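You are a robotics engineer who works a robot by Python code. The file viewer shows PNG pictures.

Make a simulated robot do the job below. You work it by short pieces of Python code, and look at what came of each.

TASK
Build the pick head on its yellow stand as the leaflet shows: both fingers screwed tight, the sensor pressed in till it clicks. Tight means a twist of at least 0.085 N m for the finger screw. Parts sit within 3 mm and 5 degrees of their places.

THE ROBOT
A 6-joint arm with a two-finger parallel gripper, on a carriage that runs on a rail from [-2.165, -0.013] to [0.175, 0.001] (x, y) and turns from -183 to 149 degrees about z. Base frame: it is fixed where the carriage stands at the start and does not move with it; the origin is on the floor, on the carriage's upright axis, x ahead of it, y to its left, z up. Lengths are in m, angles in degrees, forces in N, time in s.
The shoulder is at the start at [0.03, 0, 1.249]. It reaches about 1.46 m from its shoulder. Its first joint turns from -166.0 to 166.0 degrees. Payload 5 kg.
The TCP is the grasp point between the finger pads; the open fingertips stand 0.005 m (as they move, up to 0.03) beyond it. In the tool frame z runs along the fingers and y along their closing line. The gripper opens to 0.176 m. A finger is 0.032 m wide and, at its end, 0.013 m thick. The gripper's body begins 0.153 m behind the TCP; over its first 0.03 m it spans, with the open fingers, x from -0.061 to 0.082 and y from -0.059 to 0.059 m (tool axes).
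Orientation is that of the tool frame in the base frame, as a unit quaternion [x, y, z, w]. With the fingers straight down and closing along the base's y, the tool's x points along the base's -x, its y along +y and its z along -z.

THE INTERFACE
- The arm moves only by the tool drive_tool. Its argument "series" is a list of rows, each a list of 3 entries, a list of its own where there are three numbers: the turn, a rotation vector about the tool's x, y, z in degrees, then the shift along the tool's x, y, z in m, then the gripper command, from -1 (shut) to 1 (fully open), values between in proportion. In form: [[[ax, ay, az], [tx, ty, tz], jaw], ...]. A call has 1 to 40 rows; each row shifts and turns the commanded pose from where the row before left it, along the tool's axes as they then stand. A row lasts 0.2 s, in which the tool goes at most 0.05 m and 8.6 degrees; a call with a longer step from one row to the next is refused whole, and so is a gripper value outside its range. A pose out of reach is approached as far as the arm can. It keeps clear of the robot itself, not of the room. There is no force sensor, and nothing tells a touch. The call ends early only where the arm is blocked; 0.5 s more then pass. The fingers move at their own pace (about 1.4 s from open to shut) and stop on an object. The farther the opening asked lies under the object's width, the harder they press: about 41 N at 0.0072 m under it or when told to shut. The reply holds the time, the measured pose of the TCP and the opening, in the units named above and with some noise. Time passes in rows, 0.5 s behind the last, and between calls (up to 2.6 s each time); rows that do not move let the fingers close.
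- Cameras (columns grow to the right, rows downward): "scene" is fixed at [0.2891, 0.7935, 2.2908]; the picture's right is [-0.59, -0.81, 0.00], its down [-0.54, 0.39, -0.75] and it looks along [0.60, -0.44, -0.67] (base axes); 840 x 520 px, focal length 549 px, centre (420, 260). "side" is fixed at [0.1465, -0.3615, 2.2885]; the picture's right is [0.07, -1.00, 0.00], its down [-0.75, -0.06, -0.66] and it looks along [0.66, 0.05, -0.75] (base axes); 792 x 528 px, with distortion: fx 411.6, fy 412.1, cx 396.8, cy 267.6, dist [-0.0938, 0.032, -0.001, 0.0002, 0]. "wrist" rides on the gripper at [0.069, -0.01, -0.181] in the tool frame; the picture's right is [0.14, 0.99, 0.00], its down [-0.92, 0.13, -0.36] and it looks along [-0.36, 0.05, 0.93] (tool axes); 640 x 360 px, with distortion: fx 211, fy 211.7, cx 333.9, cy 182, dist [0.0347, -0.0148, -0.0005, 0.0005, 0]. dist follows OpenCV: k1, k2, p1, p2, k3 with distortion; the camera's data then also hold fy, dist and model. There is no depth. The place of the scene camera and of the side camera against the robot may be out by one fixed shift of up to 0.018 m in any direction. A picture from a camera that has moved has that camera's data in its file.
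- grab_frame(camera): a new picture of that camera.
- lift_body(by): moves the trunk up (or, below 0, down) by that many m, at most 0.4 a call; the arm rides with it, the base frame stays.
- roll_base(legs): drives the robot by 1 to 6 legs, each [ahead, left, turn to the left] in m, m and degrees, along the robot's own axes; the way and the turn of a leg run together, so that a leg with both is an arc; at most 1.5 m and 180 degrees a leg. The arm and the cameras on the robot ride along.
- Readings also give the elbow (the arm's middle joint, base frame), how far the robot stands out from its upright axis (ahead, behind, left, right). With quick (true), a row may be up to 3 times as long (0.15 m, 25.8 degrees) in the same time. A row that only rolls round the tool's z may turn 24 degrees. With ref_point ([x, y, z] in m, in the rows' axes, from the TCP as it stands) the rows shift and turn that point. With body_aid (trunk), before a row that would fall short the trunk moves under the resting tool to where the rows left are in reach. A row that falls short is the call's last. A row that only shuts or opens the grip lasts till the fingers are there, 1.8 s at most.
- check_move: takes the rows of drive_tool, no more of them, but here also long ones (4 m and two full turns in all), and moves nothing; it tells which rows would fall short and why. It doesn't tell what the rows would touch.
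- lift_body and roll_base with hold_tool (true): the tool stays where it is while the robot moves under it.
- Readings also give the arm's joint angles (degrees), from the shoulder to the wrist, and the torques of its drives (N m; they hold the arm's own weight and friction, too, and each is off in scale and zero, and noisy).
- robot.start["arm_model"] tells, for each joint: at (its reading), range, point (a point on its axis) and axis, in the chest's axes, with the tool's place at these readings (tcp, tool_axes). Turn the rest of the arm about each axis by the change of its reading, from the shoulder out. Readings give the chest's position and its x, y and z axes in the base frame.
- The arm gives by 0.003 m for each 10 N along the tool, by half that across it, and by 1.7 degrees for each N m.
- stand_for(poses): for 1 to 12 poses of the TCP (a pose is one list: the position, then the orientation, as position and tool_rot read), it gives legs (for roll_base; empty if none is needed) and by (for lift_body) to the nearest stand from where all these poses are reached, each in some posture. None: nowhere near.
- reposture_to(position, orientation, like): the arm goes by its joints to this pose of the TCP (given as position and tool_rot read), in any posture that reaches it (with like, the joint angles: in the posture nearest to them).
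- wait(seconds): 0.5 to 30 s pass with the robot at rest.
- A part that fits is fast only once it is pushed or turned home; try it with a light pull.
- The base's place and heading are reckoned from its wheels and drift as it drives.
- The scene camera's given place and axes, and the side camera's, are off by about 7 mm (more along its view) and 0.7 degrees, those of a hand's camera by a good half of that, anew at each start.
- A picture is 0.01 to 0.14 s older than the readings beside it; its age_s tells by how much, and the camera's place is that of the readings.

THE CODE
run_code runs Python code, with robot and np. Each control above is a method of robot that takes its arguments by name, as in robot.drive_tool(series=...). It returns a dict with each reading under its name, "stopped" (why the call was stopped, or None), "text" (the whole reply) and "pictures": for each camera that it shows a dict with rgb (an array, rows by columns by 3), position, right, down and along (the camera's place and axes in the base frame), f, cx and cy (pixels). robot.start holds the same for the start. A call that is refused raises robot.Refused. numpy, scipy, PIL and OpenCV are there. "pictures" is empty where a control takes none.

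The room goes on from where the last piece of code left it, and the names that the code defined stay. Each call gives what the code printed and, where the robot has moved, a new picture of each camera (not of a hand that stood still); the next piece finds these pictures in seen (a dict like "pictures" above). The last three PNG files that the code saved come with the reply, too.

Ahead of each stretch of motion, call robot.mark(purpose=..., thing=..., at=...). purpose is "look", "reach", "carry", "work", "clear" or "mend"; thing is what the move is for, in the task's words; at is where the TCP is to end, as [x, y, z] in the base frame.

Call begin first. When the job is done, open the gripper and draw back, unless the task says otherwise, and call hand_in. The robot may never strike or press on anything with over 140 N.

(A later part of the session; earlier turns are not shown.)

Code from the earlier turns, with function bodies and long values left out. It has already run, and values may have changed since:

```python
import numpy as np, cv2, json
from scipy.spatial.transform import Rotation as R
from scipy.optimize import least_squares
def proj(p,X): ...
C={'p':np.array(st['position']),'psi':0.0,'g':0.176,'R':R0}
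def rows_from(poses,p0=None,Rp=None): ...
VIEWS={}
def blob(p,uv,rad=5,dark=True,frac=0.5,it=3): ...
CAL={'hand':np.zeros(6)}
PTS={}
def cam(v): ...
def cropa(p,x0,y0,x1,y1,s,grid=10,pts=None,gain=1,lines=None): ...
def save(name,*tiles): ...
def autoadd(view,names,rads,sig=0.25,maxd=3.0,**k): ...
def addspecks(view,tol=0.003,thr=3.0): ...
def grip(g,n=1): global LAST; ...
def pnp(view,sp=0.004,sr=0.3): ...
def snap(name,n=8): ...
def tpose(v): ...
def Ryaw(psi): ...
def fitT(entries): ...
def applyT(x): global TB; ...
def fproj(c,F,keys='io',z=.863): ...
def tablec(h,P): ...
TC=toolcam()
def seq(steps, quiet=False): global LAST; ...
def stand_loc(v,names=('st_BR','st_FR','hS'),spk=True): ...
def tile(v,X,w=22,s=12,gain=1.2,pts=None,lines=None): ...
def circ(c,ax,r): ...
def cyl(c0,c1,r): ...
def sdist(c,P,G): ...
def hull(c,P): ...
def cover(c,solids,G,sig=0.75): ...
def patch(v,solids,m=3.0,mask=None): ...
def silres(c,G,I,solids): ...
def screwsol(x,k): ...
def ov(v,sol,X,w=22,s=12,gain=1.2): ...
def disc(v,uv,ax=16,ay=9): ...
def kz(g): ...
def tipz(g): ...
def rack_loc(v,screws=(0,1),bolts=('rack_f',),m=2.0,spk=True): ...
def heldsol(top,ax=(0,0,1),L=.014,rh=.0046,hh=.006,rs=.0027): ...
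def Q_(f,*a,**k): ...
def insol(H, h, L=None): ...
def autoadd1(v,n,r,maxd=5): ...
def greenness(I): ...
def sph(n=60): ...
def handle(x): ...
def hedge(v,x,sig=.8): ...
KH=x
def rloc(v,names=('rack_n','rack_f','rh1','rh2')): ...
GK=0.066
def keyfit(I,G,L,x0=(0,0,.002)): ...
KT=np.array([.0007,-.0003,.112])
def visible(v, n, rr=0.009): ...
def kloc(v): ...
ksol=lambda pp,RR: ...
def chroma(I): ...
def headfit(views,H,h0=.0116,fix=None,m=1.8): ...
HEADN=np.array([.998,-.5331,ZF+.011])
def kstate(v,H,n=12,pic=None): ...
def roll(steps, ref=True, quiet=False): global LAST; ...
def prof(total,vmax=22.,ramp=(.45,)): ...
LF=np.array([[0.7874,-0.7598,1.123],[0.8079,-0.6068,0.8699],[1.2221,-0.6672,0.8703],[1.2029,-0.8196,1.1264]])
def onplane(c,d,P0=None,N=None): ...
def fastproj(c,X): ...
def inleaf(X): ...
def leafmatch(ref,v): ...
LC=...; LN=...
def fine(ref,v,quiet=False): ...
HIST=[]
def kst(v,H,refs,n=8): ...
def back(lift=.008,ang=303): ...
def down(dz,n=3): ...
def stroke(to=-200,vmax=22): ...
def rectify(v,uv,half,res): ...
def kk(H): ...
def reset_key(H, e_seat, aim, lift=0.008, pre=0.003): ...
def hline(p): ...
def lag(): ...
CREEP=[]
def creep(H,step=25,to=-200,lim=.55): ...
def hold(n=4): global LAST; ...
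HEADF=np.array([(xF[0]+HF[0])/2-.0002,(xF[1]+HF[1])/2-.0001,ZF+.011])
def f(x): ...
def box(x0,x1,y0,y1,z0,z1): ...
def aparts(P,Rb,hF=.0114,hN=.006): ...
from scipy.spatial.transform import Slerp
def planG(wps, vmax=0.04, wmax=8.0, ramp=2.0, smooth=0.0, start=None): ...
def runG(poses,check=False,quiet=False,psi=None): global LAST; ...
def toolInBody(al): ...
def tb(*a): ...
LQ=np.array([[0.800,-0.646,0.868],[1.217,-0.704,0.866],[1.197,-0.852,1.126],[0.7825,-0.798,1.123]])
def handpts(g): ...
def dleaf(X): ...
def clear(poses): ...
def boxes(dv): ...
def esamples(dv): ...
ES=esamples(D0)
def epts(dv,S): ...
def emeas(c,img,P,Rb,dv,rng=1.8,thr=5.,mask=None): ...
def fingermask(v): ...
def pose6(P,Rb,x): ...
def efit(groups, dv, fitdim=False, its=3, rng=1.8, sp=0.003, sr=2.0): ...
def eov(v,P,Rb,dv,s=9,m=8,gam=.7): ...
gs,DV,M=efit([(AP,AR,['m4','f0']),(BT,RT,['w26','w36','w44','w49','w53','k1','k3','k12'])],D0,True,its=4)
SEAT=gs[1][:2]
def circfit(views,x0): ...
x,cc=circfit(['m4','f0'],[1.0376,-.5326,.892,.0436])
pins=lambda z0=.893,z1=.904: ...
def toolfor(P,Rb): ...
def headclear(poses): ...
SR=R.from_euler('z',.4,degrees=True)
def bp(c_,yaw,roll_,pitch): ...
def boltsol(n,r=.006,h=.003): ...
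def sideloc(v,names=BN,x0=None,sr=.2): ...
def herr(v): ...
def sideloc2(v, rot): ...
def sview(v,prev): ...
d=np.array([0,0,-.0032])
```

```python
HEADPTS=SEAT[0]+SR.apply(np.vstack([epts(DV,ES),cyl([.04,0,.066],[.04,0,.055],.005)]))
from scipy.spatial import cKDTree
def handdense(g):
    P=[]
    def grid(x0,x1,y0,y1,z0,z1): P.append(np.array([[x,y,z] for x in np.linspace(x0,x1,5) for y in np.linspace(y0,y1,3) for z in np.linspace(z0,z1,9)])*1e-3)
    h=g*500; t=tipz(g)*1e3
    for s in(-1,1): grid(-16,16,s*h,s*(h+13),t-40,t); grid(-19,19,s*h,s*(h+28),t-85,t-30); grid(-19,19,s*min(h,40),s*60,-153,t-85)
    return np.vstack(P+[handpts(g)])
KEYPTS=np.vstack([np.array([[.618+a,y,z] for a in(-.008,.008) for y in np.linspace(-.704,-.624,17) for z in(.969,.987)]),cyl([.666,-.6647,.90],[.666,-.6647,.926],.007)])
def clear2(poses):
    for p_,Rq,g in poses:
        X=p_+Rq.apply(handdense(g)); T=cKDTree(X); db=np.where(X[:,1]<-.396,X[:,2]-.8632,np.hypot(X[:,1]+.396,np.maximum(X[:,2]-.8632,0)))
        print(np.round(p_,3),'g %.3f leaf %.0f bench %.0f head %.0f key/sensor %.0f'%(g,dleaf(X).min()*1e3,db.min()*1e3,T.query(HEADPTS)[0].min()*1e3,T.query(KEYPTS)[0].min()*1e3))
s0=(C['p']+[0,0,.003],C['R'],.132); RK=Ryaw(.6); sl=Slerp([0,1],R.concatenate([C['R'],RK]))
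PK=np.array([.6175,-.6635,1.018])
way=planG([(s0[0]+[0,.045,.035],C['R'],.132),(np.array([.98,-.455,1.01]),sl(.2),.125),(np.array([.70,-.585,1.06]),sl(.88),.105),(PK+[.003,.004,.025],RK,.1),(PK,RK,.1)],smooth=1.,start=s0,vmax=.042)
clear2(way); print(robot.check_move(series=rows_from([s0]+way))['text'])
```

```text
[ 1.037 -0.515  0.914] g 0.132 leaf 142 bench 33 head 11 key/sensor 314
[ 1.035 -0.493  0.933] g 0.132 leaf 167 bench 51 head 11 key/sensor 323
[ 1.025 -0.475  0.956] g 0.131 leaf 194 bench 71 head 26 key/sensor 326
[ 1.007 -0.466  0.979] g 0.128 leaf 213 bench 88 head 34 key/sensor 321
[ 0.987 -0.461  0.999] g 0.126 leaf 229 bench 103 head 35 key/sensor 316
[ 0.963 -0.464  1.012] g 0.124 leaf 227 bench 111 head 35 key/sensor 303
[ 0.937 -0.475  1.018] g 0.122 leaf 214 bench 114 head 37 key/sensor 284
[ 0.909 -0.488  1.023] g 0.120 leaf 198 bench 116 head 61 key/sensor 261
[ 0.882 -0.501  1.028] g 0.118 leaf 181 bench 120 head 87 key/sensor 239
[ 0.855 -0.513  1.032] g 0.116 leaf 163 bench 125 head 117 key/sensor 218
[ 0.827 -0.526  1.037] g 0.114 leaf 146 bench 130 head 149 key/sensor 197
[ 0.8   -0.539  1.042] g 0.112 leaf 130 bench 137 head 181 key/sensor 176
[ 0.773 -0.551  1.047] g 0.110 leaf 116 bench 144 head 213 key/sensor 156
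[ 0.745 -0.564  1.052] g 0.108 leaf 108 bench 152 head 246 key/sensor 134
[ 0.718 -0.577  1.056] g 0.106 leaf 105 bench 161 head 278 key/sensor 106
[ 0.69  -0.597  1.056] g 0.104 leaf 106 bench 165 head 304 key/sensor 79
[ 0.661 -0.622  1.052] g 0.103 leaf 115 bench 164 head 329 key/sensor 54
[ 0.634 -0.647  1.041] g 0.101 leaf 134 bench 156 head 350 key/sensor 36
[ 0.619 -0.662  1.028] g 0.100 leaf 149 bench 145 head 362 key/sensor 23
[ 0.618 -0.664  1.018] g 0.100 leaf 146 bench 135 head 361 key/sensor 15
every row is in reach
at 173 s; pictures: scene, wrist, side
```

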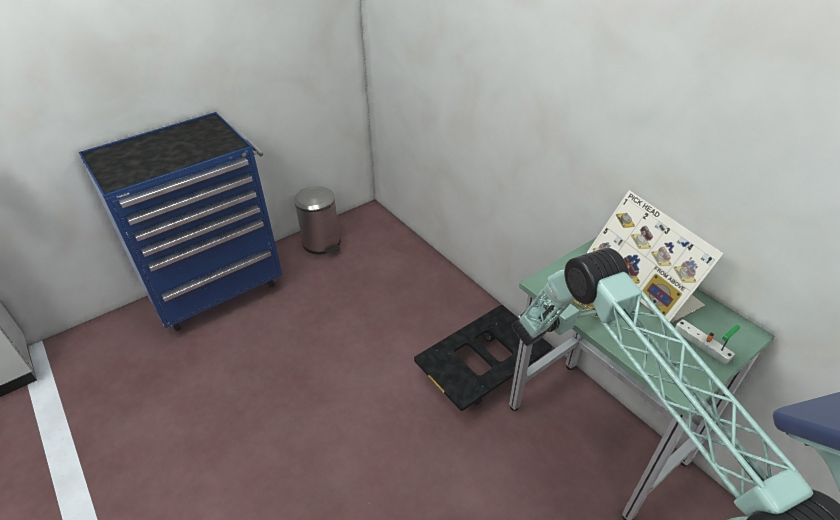

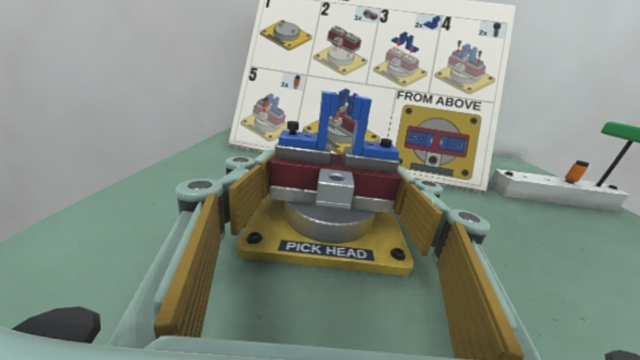

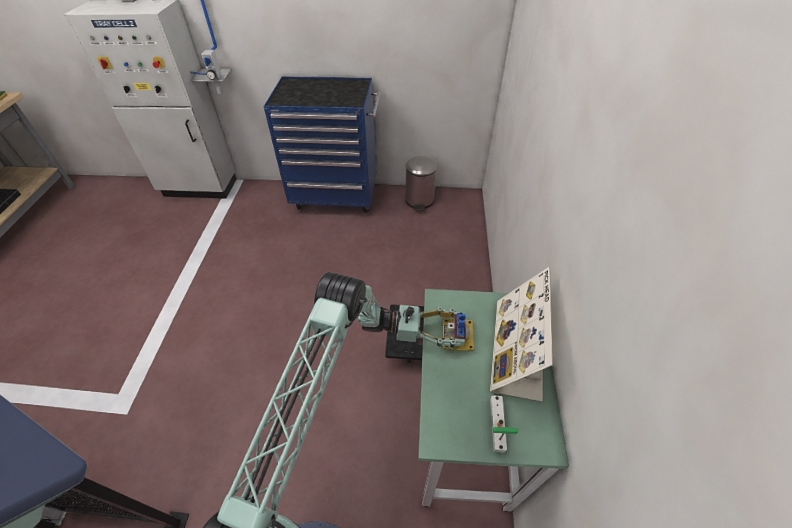

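```python
p=snap('m12',24); CAL['m12']=CAL['m11'].copy()
save('a.png',cropa(p,540,110,640,215,10),cropa(p,365,125,405,165,20))
robot.mark(purpose='clear',thing='pick head',at=[1.037,-.48,.945])
r=runG([(s0[0],C['R'],.094)],quiet=True); grip(.132)
p=snap('m13',12); CAL['m13']=CAL['m11'].copy()
robot.mark(purpose='reach',thing='hex key',at=[.618,-.664,.979])
r=runG(way,psi=.6)
p=snap('m14',12); pp,RR=rloc('m14'); print('true-cmd',np.round((pp-C['p'])*1e3,2),(RR*C['R'].inv()).as_rotvec(degrees=True))
save('b.png',cropa(VIEWS['m13'],230,85,415,290,5))
c=cam('m14'); save('c.png',cropa(p,270,90,400,260,6,lines=[hull(c,handle(KH))]),cropa(VIEWS['w45'],270,90,400,260,6,lines=[hull(cam('w45'),handle(KH))]))
```

```text
m12 camera data - reading mm [1.2 0.6 1.2]
t 174.6 pos [ 1.0366 -0.5223  0.9065] dev mm [-0.9  0.5 -1.7] yaw 85.82 (cmd 79.00) tilt [  1.11 -56.95] gap 0.1315 stop None
   q [13.1, 75.8, 0.0, 83.0, -101.2, 79.1, -20.4] tau [0.21, -74.41, 1.02, -6.37, -1.16, 3.6, 0.12]
m13 camera data - reading mm [ 1.7 -0.5  3.5]
t 179.2 pos [ 0.617  -0.6624  1.0156] dev mm [-0.5  1.1 -2.4] yaw 0.57 (cmd 0.60) tilt [0.11 0.23] gap 0.1004 stop None
   q [57.9, 42.2, 0.0, 101.4, 0.3, 36.5, -58.8] tau [-0.46, -61.51, 1.3, -9.7, -0.44, 0.96, 0.03]
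m14 camera data - reading mm [-1.4  0.6  0.6]
rack_n [333.6 132.2] [0.3  0.59]
rack_f [319.5 234.9] [-0.17  1.77]
rh1 [321.1 221.5] [0.46 0.09]
rh2 [323.6 202.6] [0.59 0.26]
m14 4 pts; shift (base) mm [-0.48 -0.55 -0.48] rot (base) deg [-0.01  0.01  0.  ] rms 0.52
rack_n [333.9 132.7] [-0.08  0.1 ]
rack_f [319.8 235.3] [-0.49  1.41]
rh1 [321.4 222. ] [ 0.16 -0.37]
rh2 [324.  203.1] [ 0.3  -0.23]
m14 4 pts; shift (base) mm [-0.49 -0.53 -0.5 ] rot (base) deg [-0.    0.01  0.  ] rms 0.56
m14 18 specks 16 matched
m14 10 pts; shift (base) mm [-0.84 -0.63  0.44] rot (base) deg [ 0.   -0.    0.02] rms 0.41
true-cmd [-1.33  0.5  -1.95] [ 0.2532  0.0225 -0.0075]
at 179 s; pictures: scene, wrist, side, a.png, b.png, c.png
```

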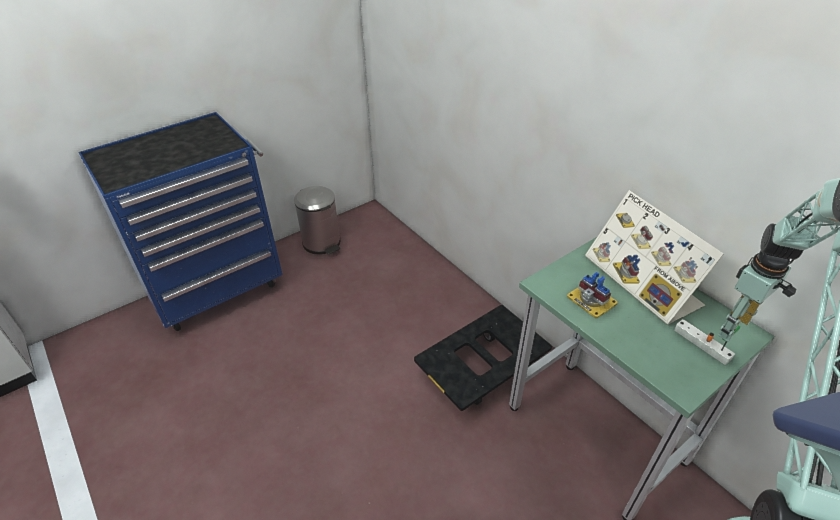

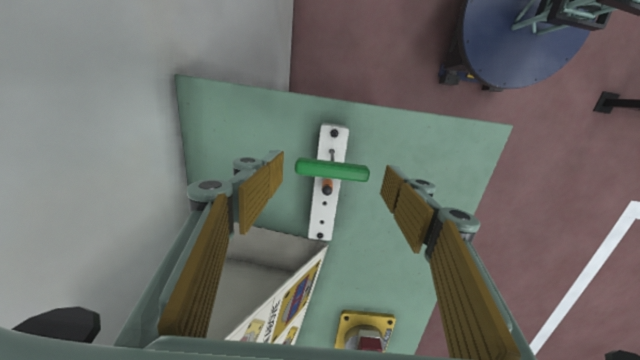

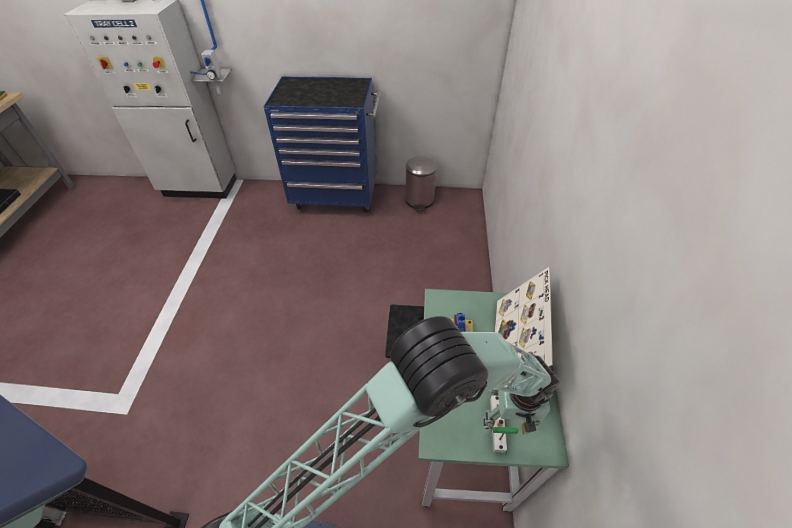

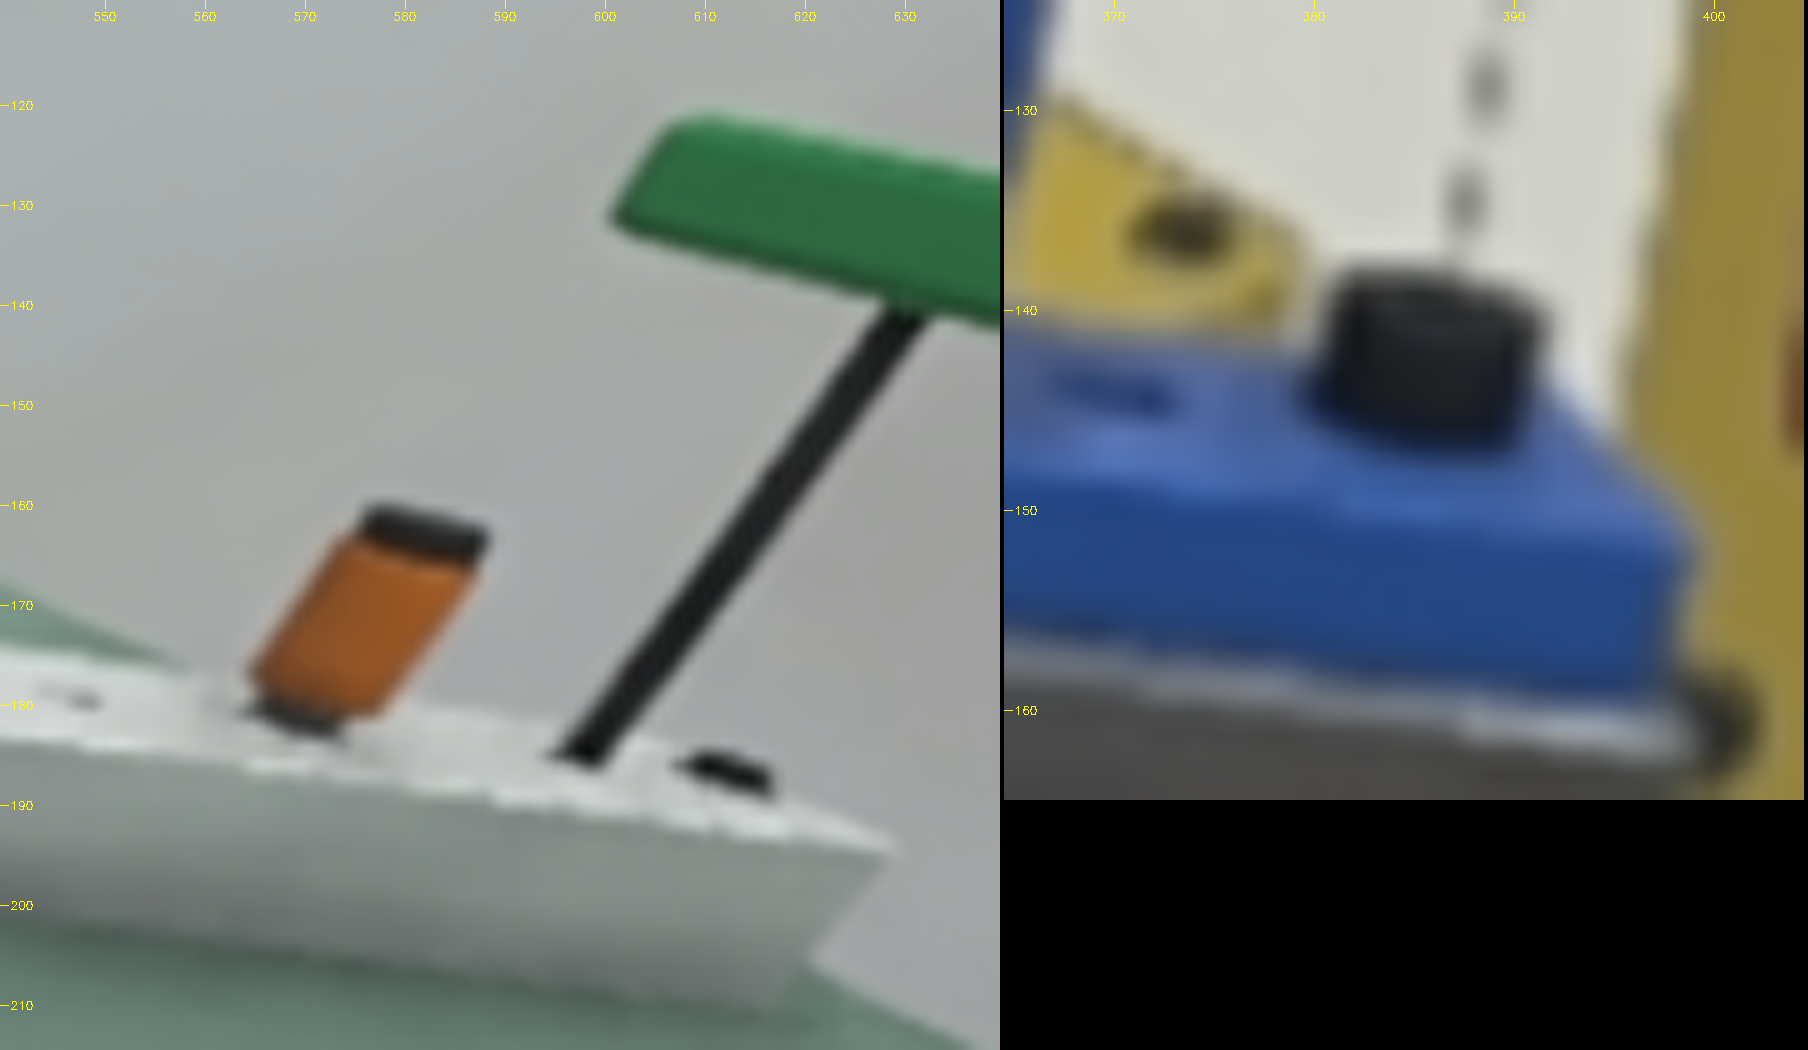

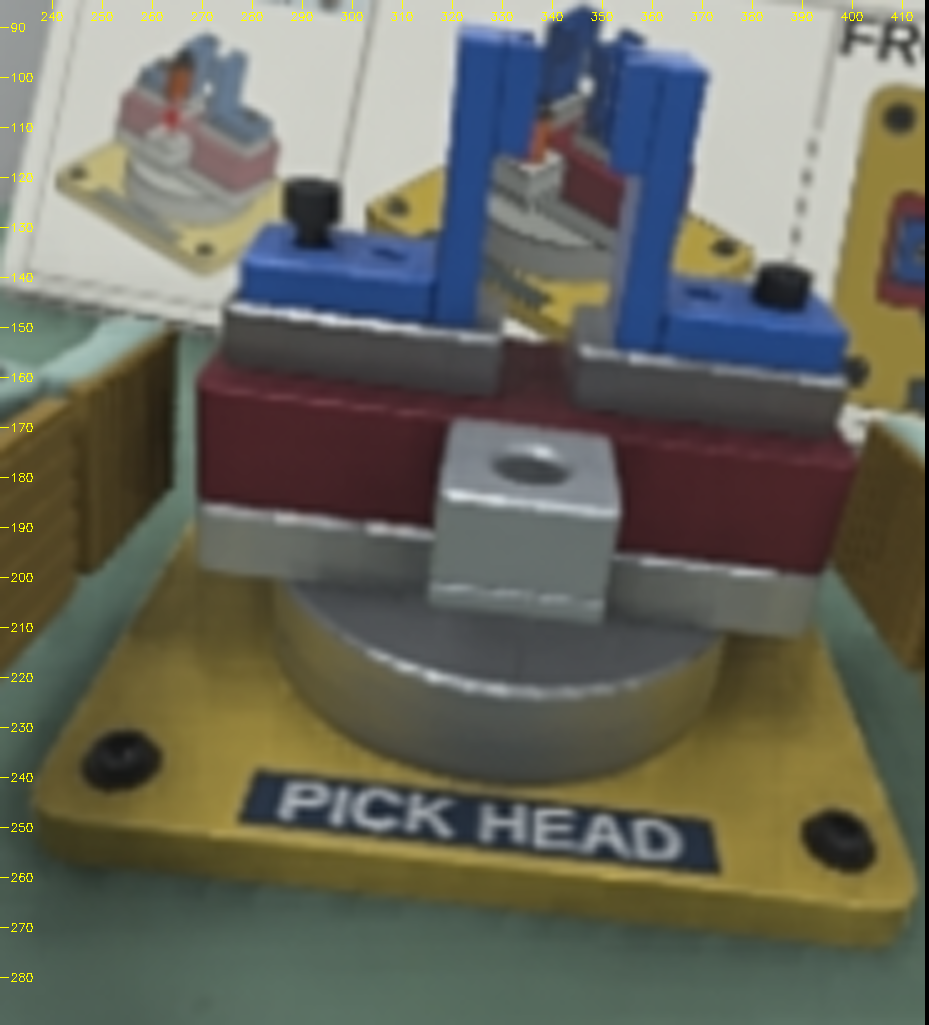

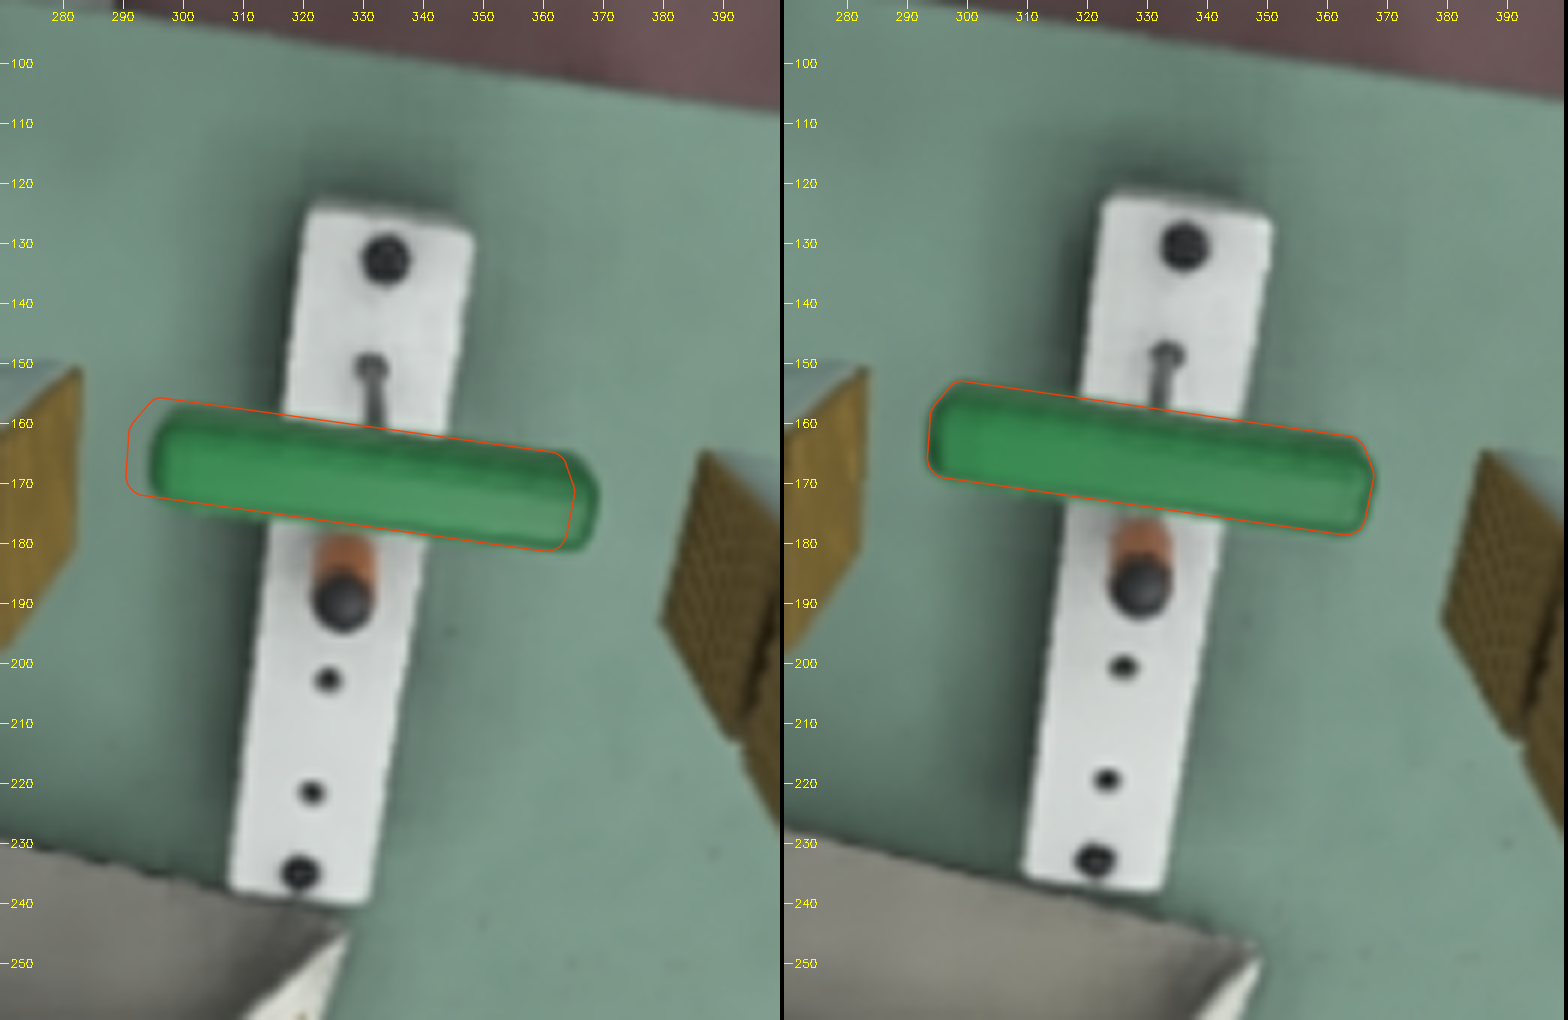

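```python
pp,RR=tpose('m14'); C['p']=pp.copy(); C['R']=RR; TB=R.identity(); print(KH)
tg=np.array([.6181,-.6643,.9788])
r=runG(planG([(np.r_[tg[:2],pp[2]-.012],Ryaw(.5),.1),(tg,Ryaw(.5),.1)],vmax=.022,smooth=.3),psi=.5)
p=snap('m15',8); pp,RR=Q_(rloc,'m15'); print('true',pp,'true-cmd',np.round((pp-C['p'])*1e3,2),(RR*C['R'].inv()).as_rotvec(degrees=True))
if np.abs(pp-tg).max()<.0015:
    grip(GK); p=snap('m16',12); pp,RR=Q_(rloc,'m16'); print('true',pp,'true-cmd',np.round((pp-C['p'])*1e3,2),hline(p),hline(VIEWS['w47']),'w47',tpose('w47')[0])
    save('a.png',cropa(p,280,130,390,205,8,lines=[hull(TC,cyl([0,0,0],KT,.0022))]),cropa(VIEWS['w47'],280,130,390,205,8,lines=[hull(TC,cyl([0,0,0],KT,.0022))]))
```

```text
[ 0.618  -0.668   0.9775  0.0405  0.0092  0.0101  0.0072  0.0392  0.0097
  0.0035]
t 180.5 pos [ 0.6188 -0.6638  0.9783] dev mm [ 0.7  0.5 -0.5] yaw 0.57 (cmd 0.50) tilt [-0.    0.23] gap 0.1004 stop None
   q [57.8, 44.8, 0.0, 101.5, 0.2, 33.8, -58.6] tau [0.8, -61.86, 2.66, -8.82, -0.41, 0.89, -0.08]
m15 camera data - reading mm [0.5 0.3 0.9]
true [ 0.6187 -0.6649  0.9792] true-cmd [ 0.65 -0.57  0.38] [ 0.129  -0.0269  0.0916]
t 181.2 pos [ 0.6188 -0.6638  0.9783] dev mm [ 0.7  0.5 -0.5] yaw 0.57 (cmd 0.50) tilt [-0.    0.11] gap 0.079 stop None
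   q [57.8, 44.8, 0.0, 101.5, 0.2, 33.8, -58.6] tau [-0.15, -62.09, 1.22, -9.2, -0.36, 0.98, 0.22]
m16 camera data - reading mm [0.5 0.3 0.9]
true [ 0.6188 -0.6649  0.9792] true-cmd [ 0.73 -0.57  0.44] (np.float64(6.78), np.float64(188.36)) (np.float64(6.69), np.float64(189.63)) w47 [ 0.618  -0.6647  0.9788]
at 181 s; pictures: scene, wrist, side, a.png
```

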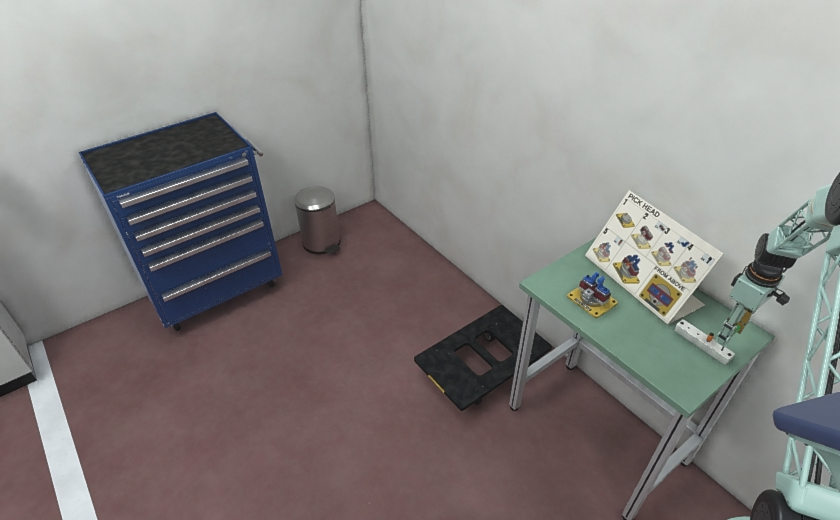

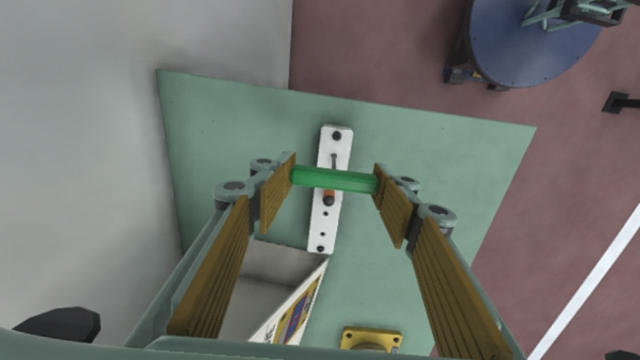

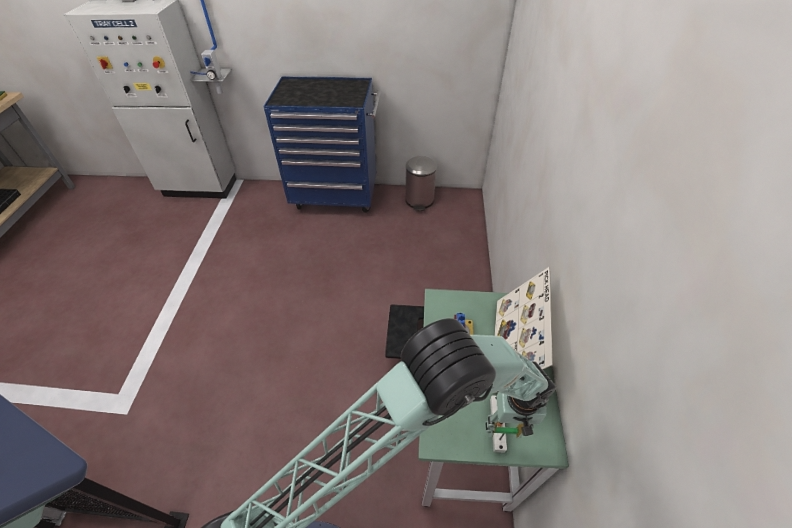

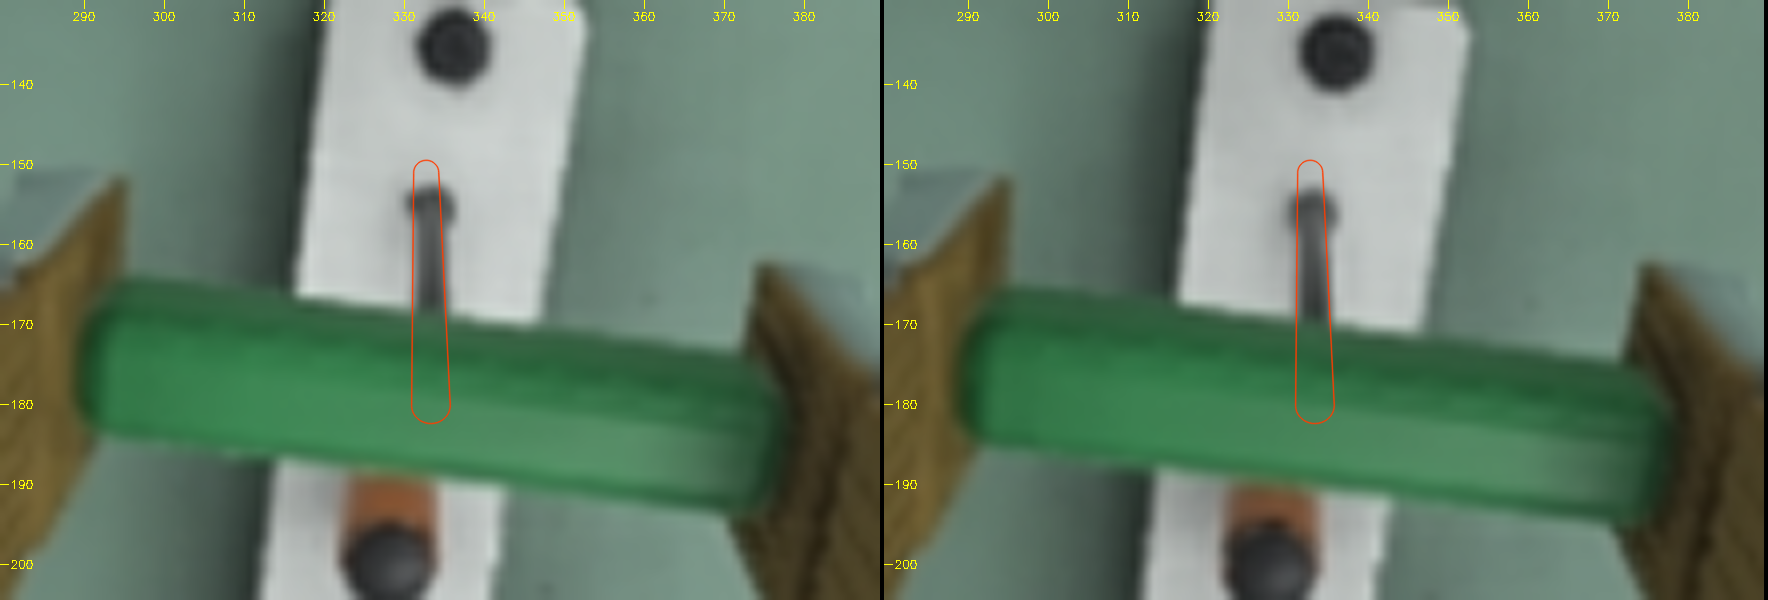

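```python
print(LF,LC,LN)
robot.mark(purpose='carry',thing='hex key to the finger screws',at=[.997,-.532,1.07])
way=planG([(C['p']+[0,0,.05],C['R'],GK),(C['p']+[.03,.015,.085],Ryaw(8),GK),(np.array([.92,-.545,1.088]),Ryaw(112),GK)],smooth=.8,vmax=.038)
print([ (np.round(w[0]+w[1].apply(KT),3).tolist()) for w in way[:6]])
r=runG(way,psi=112.)
p=snap('m17',24)
ks=[cyl([0,0,0],KT,.0022)]
save('a.png',cropa(p,318,138,348,175,20,lines=[hull(TC,s) for s in ks]),cropa(VIEWS['w48'],318,138,348,175,20,lines=[hull(TC,s) for s in ks]))
```

```text
[[ 0.7874 -0.7598  1.123 ]
 [ 0.8079 -0.6068  0.8699]
 [ 1.2221 -0.6672  0.8703]
 [ 1.2029 -0.8196  1.1264]] [ 1.0055 -0.7106  0.9991] [0.127  0.8573 0.499 ]
[[0.617, -0.665, 0.876], [0.619, -0.664, 0.903], [0.633, -0.657, 0.934], [0.654, -0.647, 0.95], [0.675, -0.639, 0.954], [0.695, -0.632, 0.956]]
t 185.3 pos [ 0.9218 -0.5451  1.0886] dev mm [ 1.8 -0.1  0.6] yaw 112.17 (cmd 112.00) tilt [ 0.35 -0.1 ] gap 0.079 stop None
   q [37.1, 46.2, 0.0, 80.5, 0.0, 53.0, -149.2] tau [0.31, -67.26, 1.34, -13.01, -0.49, 0.93, 0.2]
m17 camera data - reading mm [ 0.4 -0.9  0.9]
at 185 s; pictures: scene, wrist, side, a.png
```

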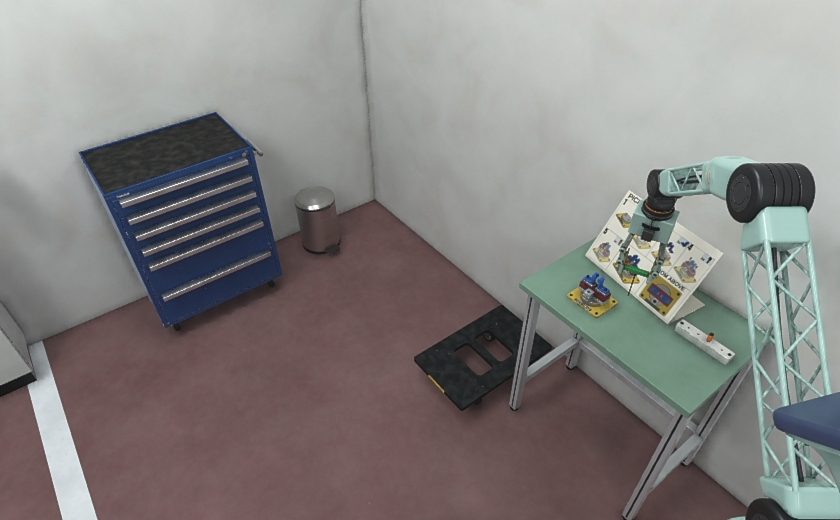

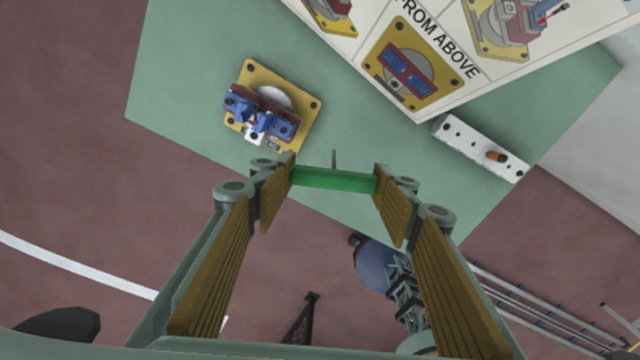

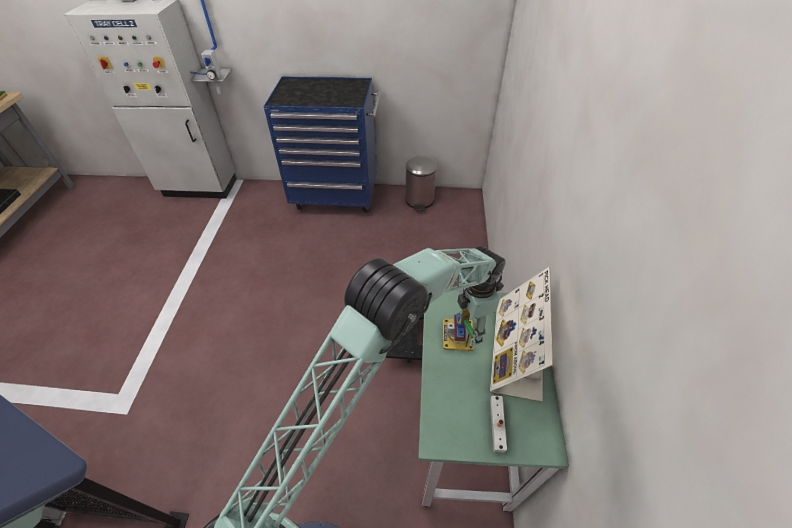

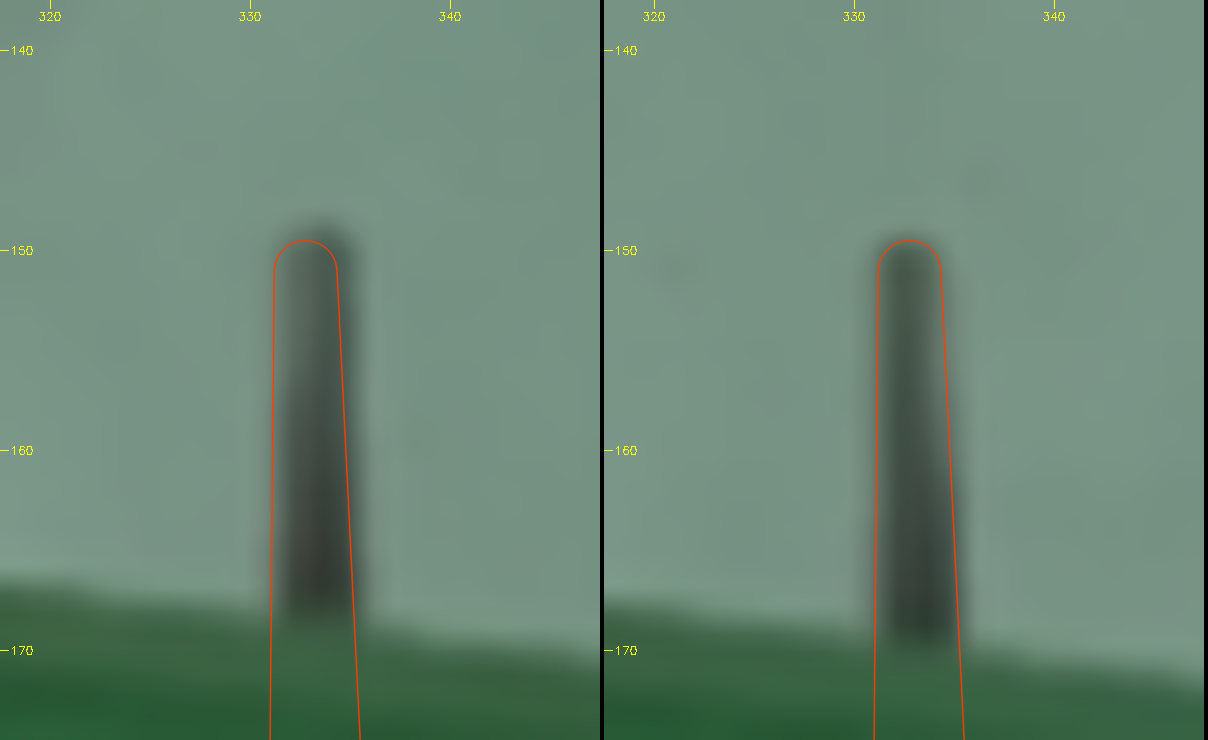

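```python
def tipfit(v,L,chan):
    Y,X=np.mgrid[144:166,327:340]; G=np.stack([X,Y],-1).reshape(-1,2).astype(float); I=VIEWS[v]['f32'][144:166,327:340].reshape(-1,3); g=chan(I); Gc=G-G.mean(0)
    def f(x,full=False):
        a,_=cover(TC,[cyl([x[3],0,0],[x[0],x[1],L],x[2])],G); A=np.c_[a,a*Gc[:,1],a*(G[:,0]-333.),1-a,(1-a)*Gc[:,0],(1-a)*Gc[:,1]]
        return np.r_[A@np.linalg.lstsq(A,g,rcond=None)[0]-g,(x[3]-x[0])/.0005]
    s=least_squares(f,[.001,0,.0022,.001],x_scale=1e-3); return (s.x*1e3).round(2),np.sqrt((s.fun**2).mean()).round(2)
for ch,nm in((lambda I:I.mean(1),'lum'),(lambda I:I[:,1],'G'),(lambda I:I[:,1]-I[:,0],'G-R')):
    print(nm,tipfit('w48',.112,ch),tipfit('m17',.1123,ch))
for k in range(2):
    Q_(autoadd,'m17',['st_BR','st_BL','st_FR','st_FL','rack_f','rh1','rh2','rack_n'],[.009]*4+[.0085,.007,.007,.0095],maxd=3); pnp('m17',.0015,.06)
Q_(addspecks,'m17',.0015,2.0); pnp('m17',.0015,.06)
pp,RR=tpose('m17'); print('true-cmd',np.round((pp-C['p'])*1e3,2),(RR*C['R'].inv()).as_rotvec(degrees=True))
g17,_,_=efit([(SEAT[0],SR,['m17'])],DV); print(np.round((g17[0][0]-SEAT[0])*1e3,2))
c=cam('m17'); print('hS',blob(VIEWS['m17'],proj(c,PTS['hS']),6)-proj(c,PTS['hS']))
save('a.png',cropa(VIEWS['m17'],215,55,330,160,12,lines=[hull(c,cyl(H,H-[0,0,.006],.0046)) for H in(HEADN-[0,0,.005],HEADF)],pts=proj(c,PTS['hS'])))
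```

```text
lum (array([ 0.88, -0.27,  2.13,  4.02]), np.float64(2.14)) (array([ 1.62,  0.31,  2.32, -1.72]), np.float64(1.96))
G (array([ 0.85, -0.25,  2.16,  3.76]), np.float64(2.12)) (array([ 1.59,  0.32,  2.35, -1.77]), np.float64(1.86))
G-R (array([ 0.42, -0.08,  2.68, -0.09]), np.float64(0.63)) (array([1.47, 0.2 , 2.6 , 1.17]), np.float64(0.71))
m17 7 pts; shift (base) mm [-1.68 -1.07  0.66] rot (base) deg [-0.02  0.01 -0.07] rms 0.17
m17 7 pts; shift (base) mm [-1.69 -1.07  0.66] rot (base) deg [-0.02  0.01 -0.07] rms 0.17
m17 11 pts; shift (base) mm [-1.63 -1.15  0.55] rot (base) deg [-0.02  0.02 -0.09] rms 0.15
true-cmd [ 0.2  -1.27  1.14] [-0.1785 -0.268   0.0634]
n 135 median px 0.42
['m17'] [ 1.0387 -0.5309  0.8906] [ 1.11 -0.36  0.48]
[ 0.53  1.58 -3.51]
hS [0.246 0.065]
at 185 s; pictures: a.png
```

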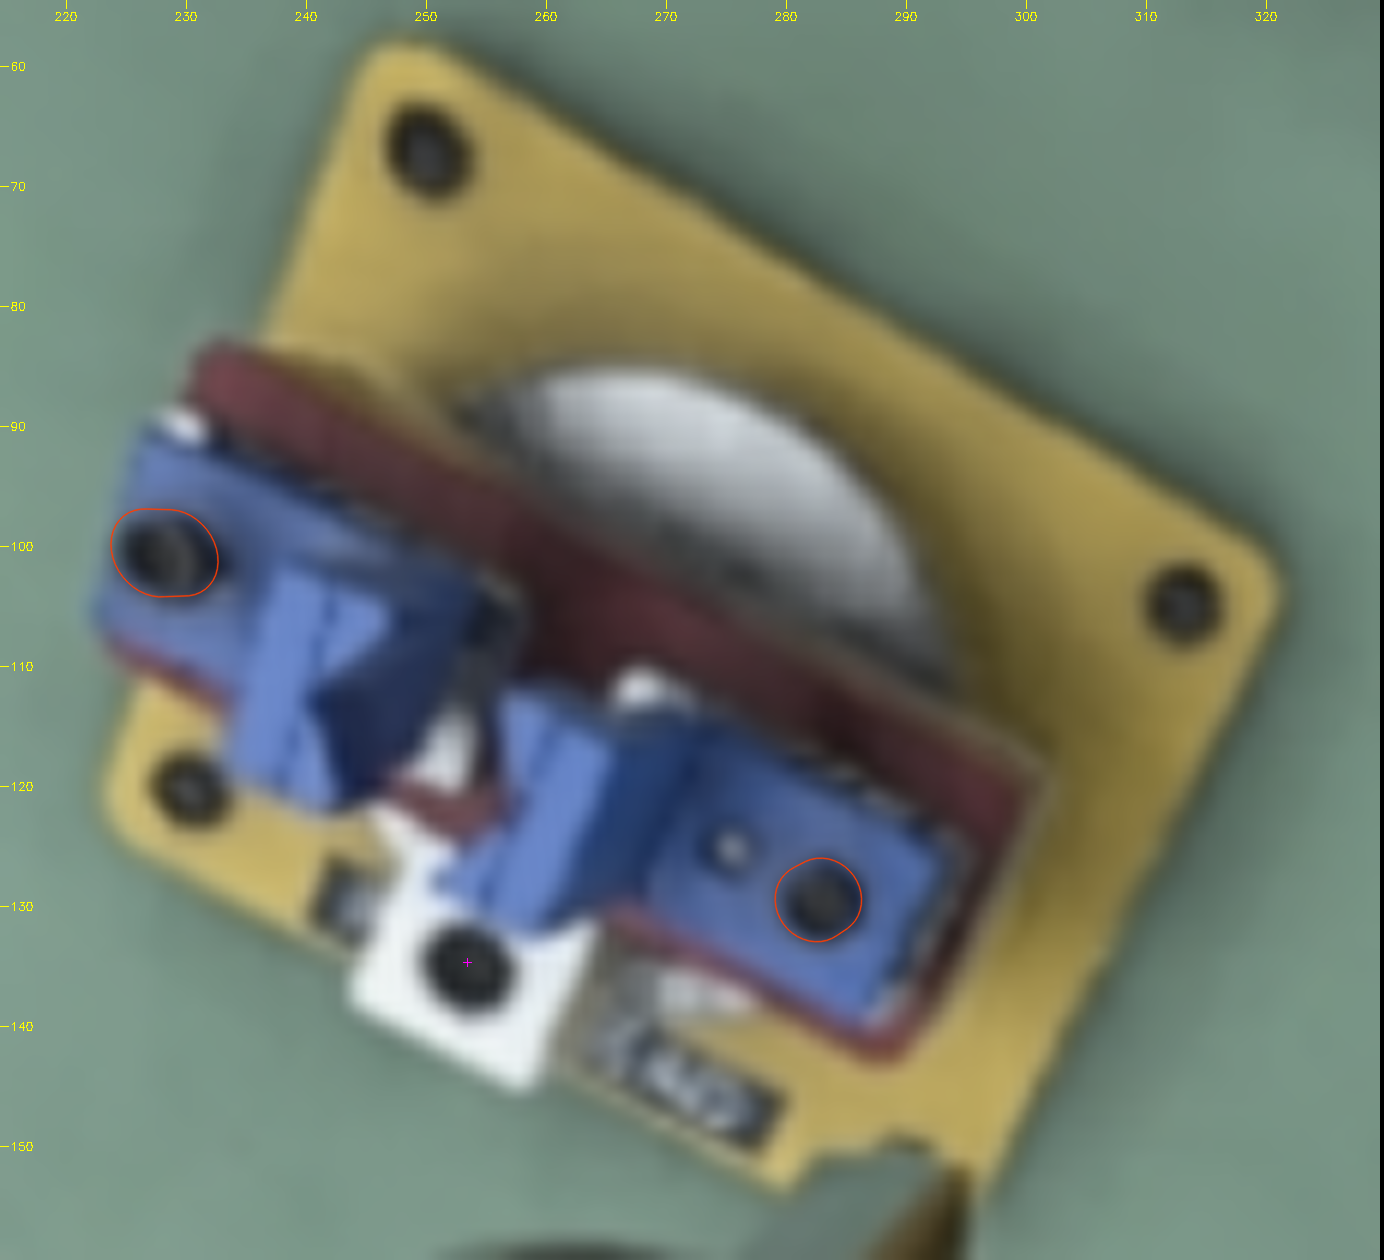

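```python
KT=np.array([.00155,.00015,.1123]); H0=hline(VIEWS['m17']); print(H0)
LF=LQ[[3,0,1,2]].copy(); LC=LF.mean(0); LN=np.cross(LF[2]-LF[1],LF[0]-LF[1]); LN*=np.sign(LN[1])/np.linalg.norm(LN); print(LN,proj(cam('m17'),LF[1]))
for h in HIST: print(h[0],round(h[1]),np.round(h[2]*1e3,2),np.round(h[3]*1e3,2),round(h[4],2))
print(CREEP)
C['p']=pp.copy(); C['R']=RR
Rn=Ryaw(135.5); tg=HEADN+[0,0,.002]-Rn.apply(KT)
way=planG([(tg+[-.012,-.002,.012],Ryaw(133),GK),(tg,Rn,GK)],vmax=.025,smooth=.6); runG(way,check=True)
```

```text
(np.float64(7.22), np.float64(188.7))
[0.1206 0.849  0.5144] [417.018  123.5545]
k1 103 [ 0.41 -0.23  4.81] [ 1.32 -1.8   1.05] -0.46
k2 103 [ 0.07 -0.25 -2.23] [ 1.3  -1.89  3.02] 0.01
k3 -200 [ 0.24  0.13 -3.24] [ 1.85 -1.28  2.  ] 0.07
k4 103 [ 0.08 -0.    3.63] [ 0.93 -1.6   0.88] -0.34
k5 103 [ 0.03 -0.15 -3.18] [ 0.85 -1.66  3.26] 0.13
k6 -200 [ 0.19  0.65 -4.09] [ 1.37 -1.09  2.36] 0.04
k7 103 [0.1  0.75 1.55] [ 1.26 -0.72 -0.01] -0.08
k8 103 [ 0.02 -0.32 -3.9 ] [ 1.38 -1.79  3.39] 0.33
k9 -200 [ 0.    0.25 -4.96] [ 1.29 -0.79  2.34] 0.05
k10 103 [0.61 0.2  1.06] [ 1.54 -0.76  0.36] -0.31
k11 103 [ 0.09 -0.38 -4.89] [ 1.14 -1.2   3.27] 0.24
k12 -170 [ 0.22  1.04 -5.56] [ 1.21 -0.56  2.6 ] 0.79
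f0 130 [0.08 0.64 0.58] [ 0.89 -0.57 -3.43] 0.1
[(np.float64(-120.0), np.float64(0.2574633615237758), np.float64(0.20855079069605154), -0.21), (np.float64(-145.0), np.float64(0.3851471420801147), np.float64(0.47617876515164426), 0.16), (np.float64(-170.0), np.float64(0.6693302167379898), np.float64(0.8607504329308426), 0.27)]
6 rows: every row is in reach
at 185 s; pictures: scene, wrist, side
```

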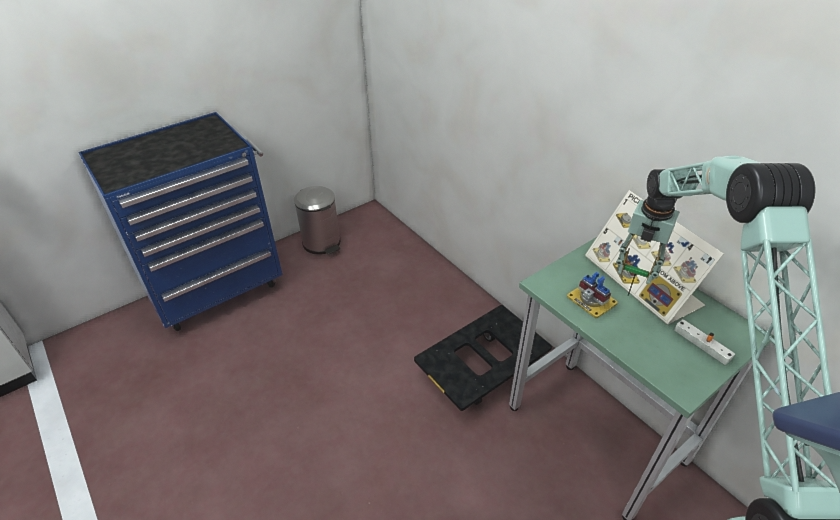

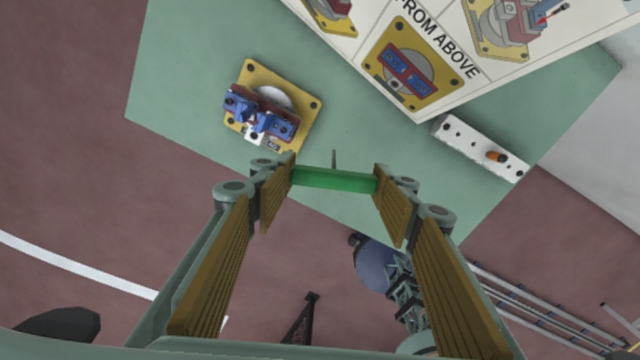

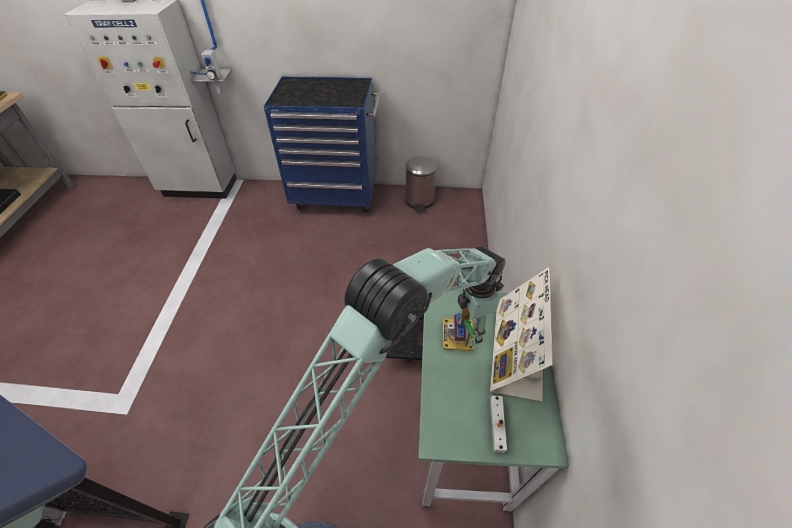

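```python
robot.mark(purpose='mend',thing='near finger screw: check that it is still tight after the fall',at=[float(x) for x in tg-[0,0,.009]])
r=runG(way,psi=135.5)
p=snap('n1',16); pp,RR=kloc('n1'); print('tip-head',np.round((pp+RR.apply(KT)-HEADN)*1e3,2),'true-cmd',np.round((pp-C['p'])*1e3,2),(RR*C['R'].inv()).as_rotvec(degrees=True))
x,sol=headfit(['n1','m17'],HEADN,h0=.007)
c=cam('n1'); save('a.png',cropa(p,315,130,352,170,22,lines=[hull(c,s) for s in sol]+[hull(TC,cyl([.001,0,0],KT,.0022))]),cropa(p,315,130,352,170,22,gain=1.6))
```

```text
t 186.9 pos [ 0.9967 -0.5323  1.0718] dev mm [-0.3 -0.4 -0.5] yaw 135.48 (cmd 135.50) tilt [-0.04 -0.11] gap 0.079 stop None
   q [33.7, 51.7, 0.0, 70.3, -0.2, 58.0, -168.9] tau [-0.33, -73.45, 1.1, -14.86, -0.47, 0.91, 0.01]
n1 camera data - reading mm [ 2.8 -0.9 -0.1]
n1 9 pts; shift (base) mm [ 0.53 -0.36  0.28] rot (base) deg [ 0.01  0.03 -0.02] rms 0.21
   used ['st_BR', 'st_FR', 'st_FL', 'st_BL', 'hS']
tip-head [ 0.06 -1.    1.81] true-cmd [ 0.16 -0.72 -0.19] [-0.142   0.0528 -0.1272]
['n1', 'm17'] offset mm [-0.41  0.45] height 5.0 r 4.37 sd [0.1  0.15 0.7  0.08]
at 187 s; pictures: scene, wrist, side, a.png
```

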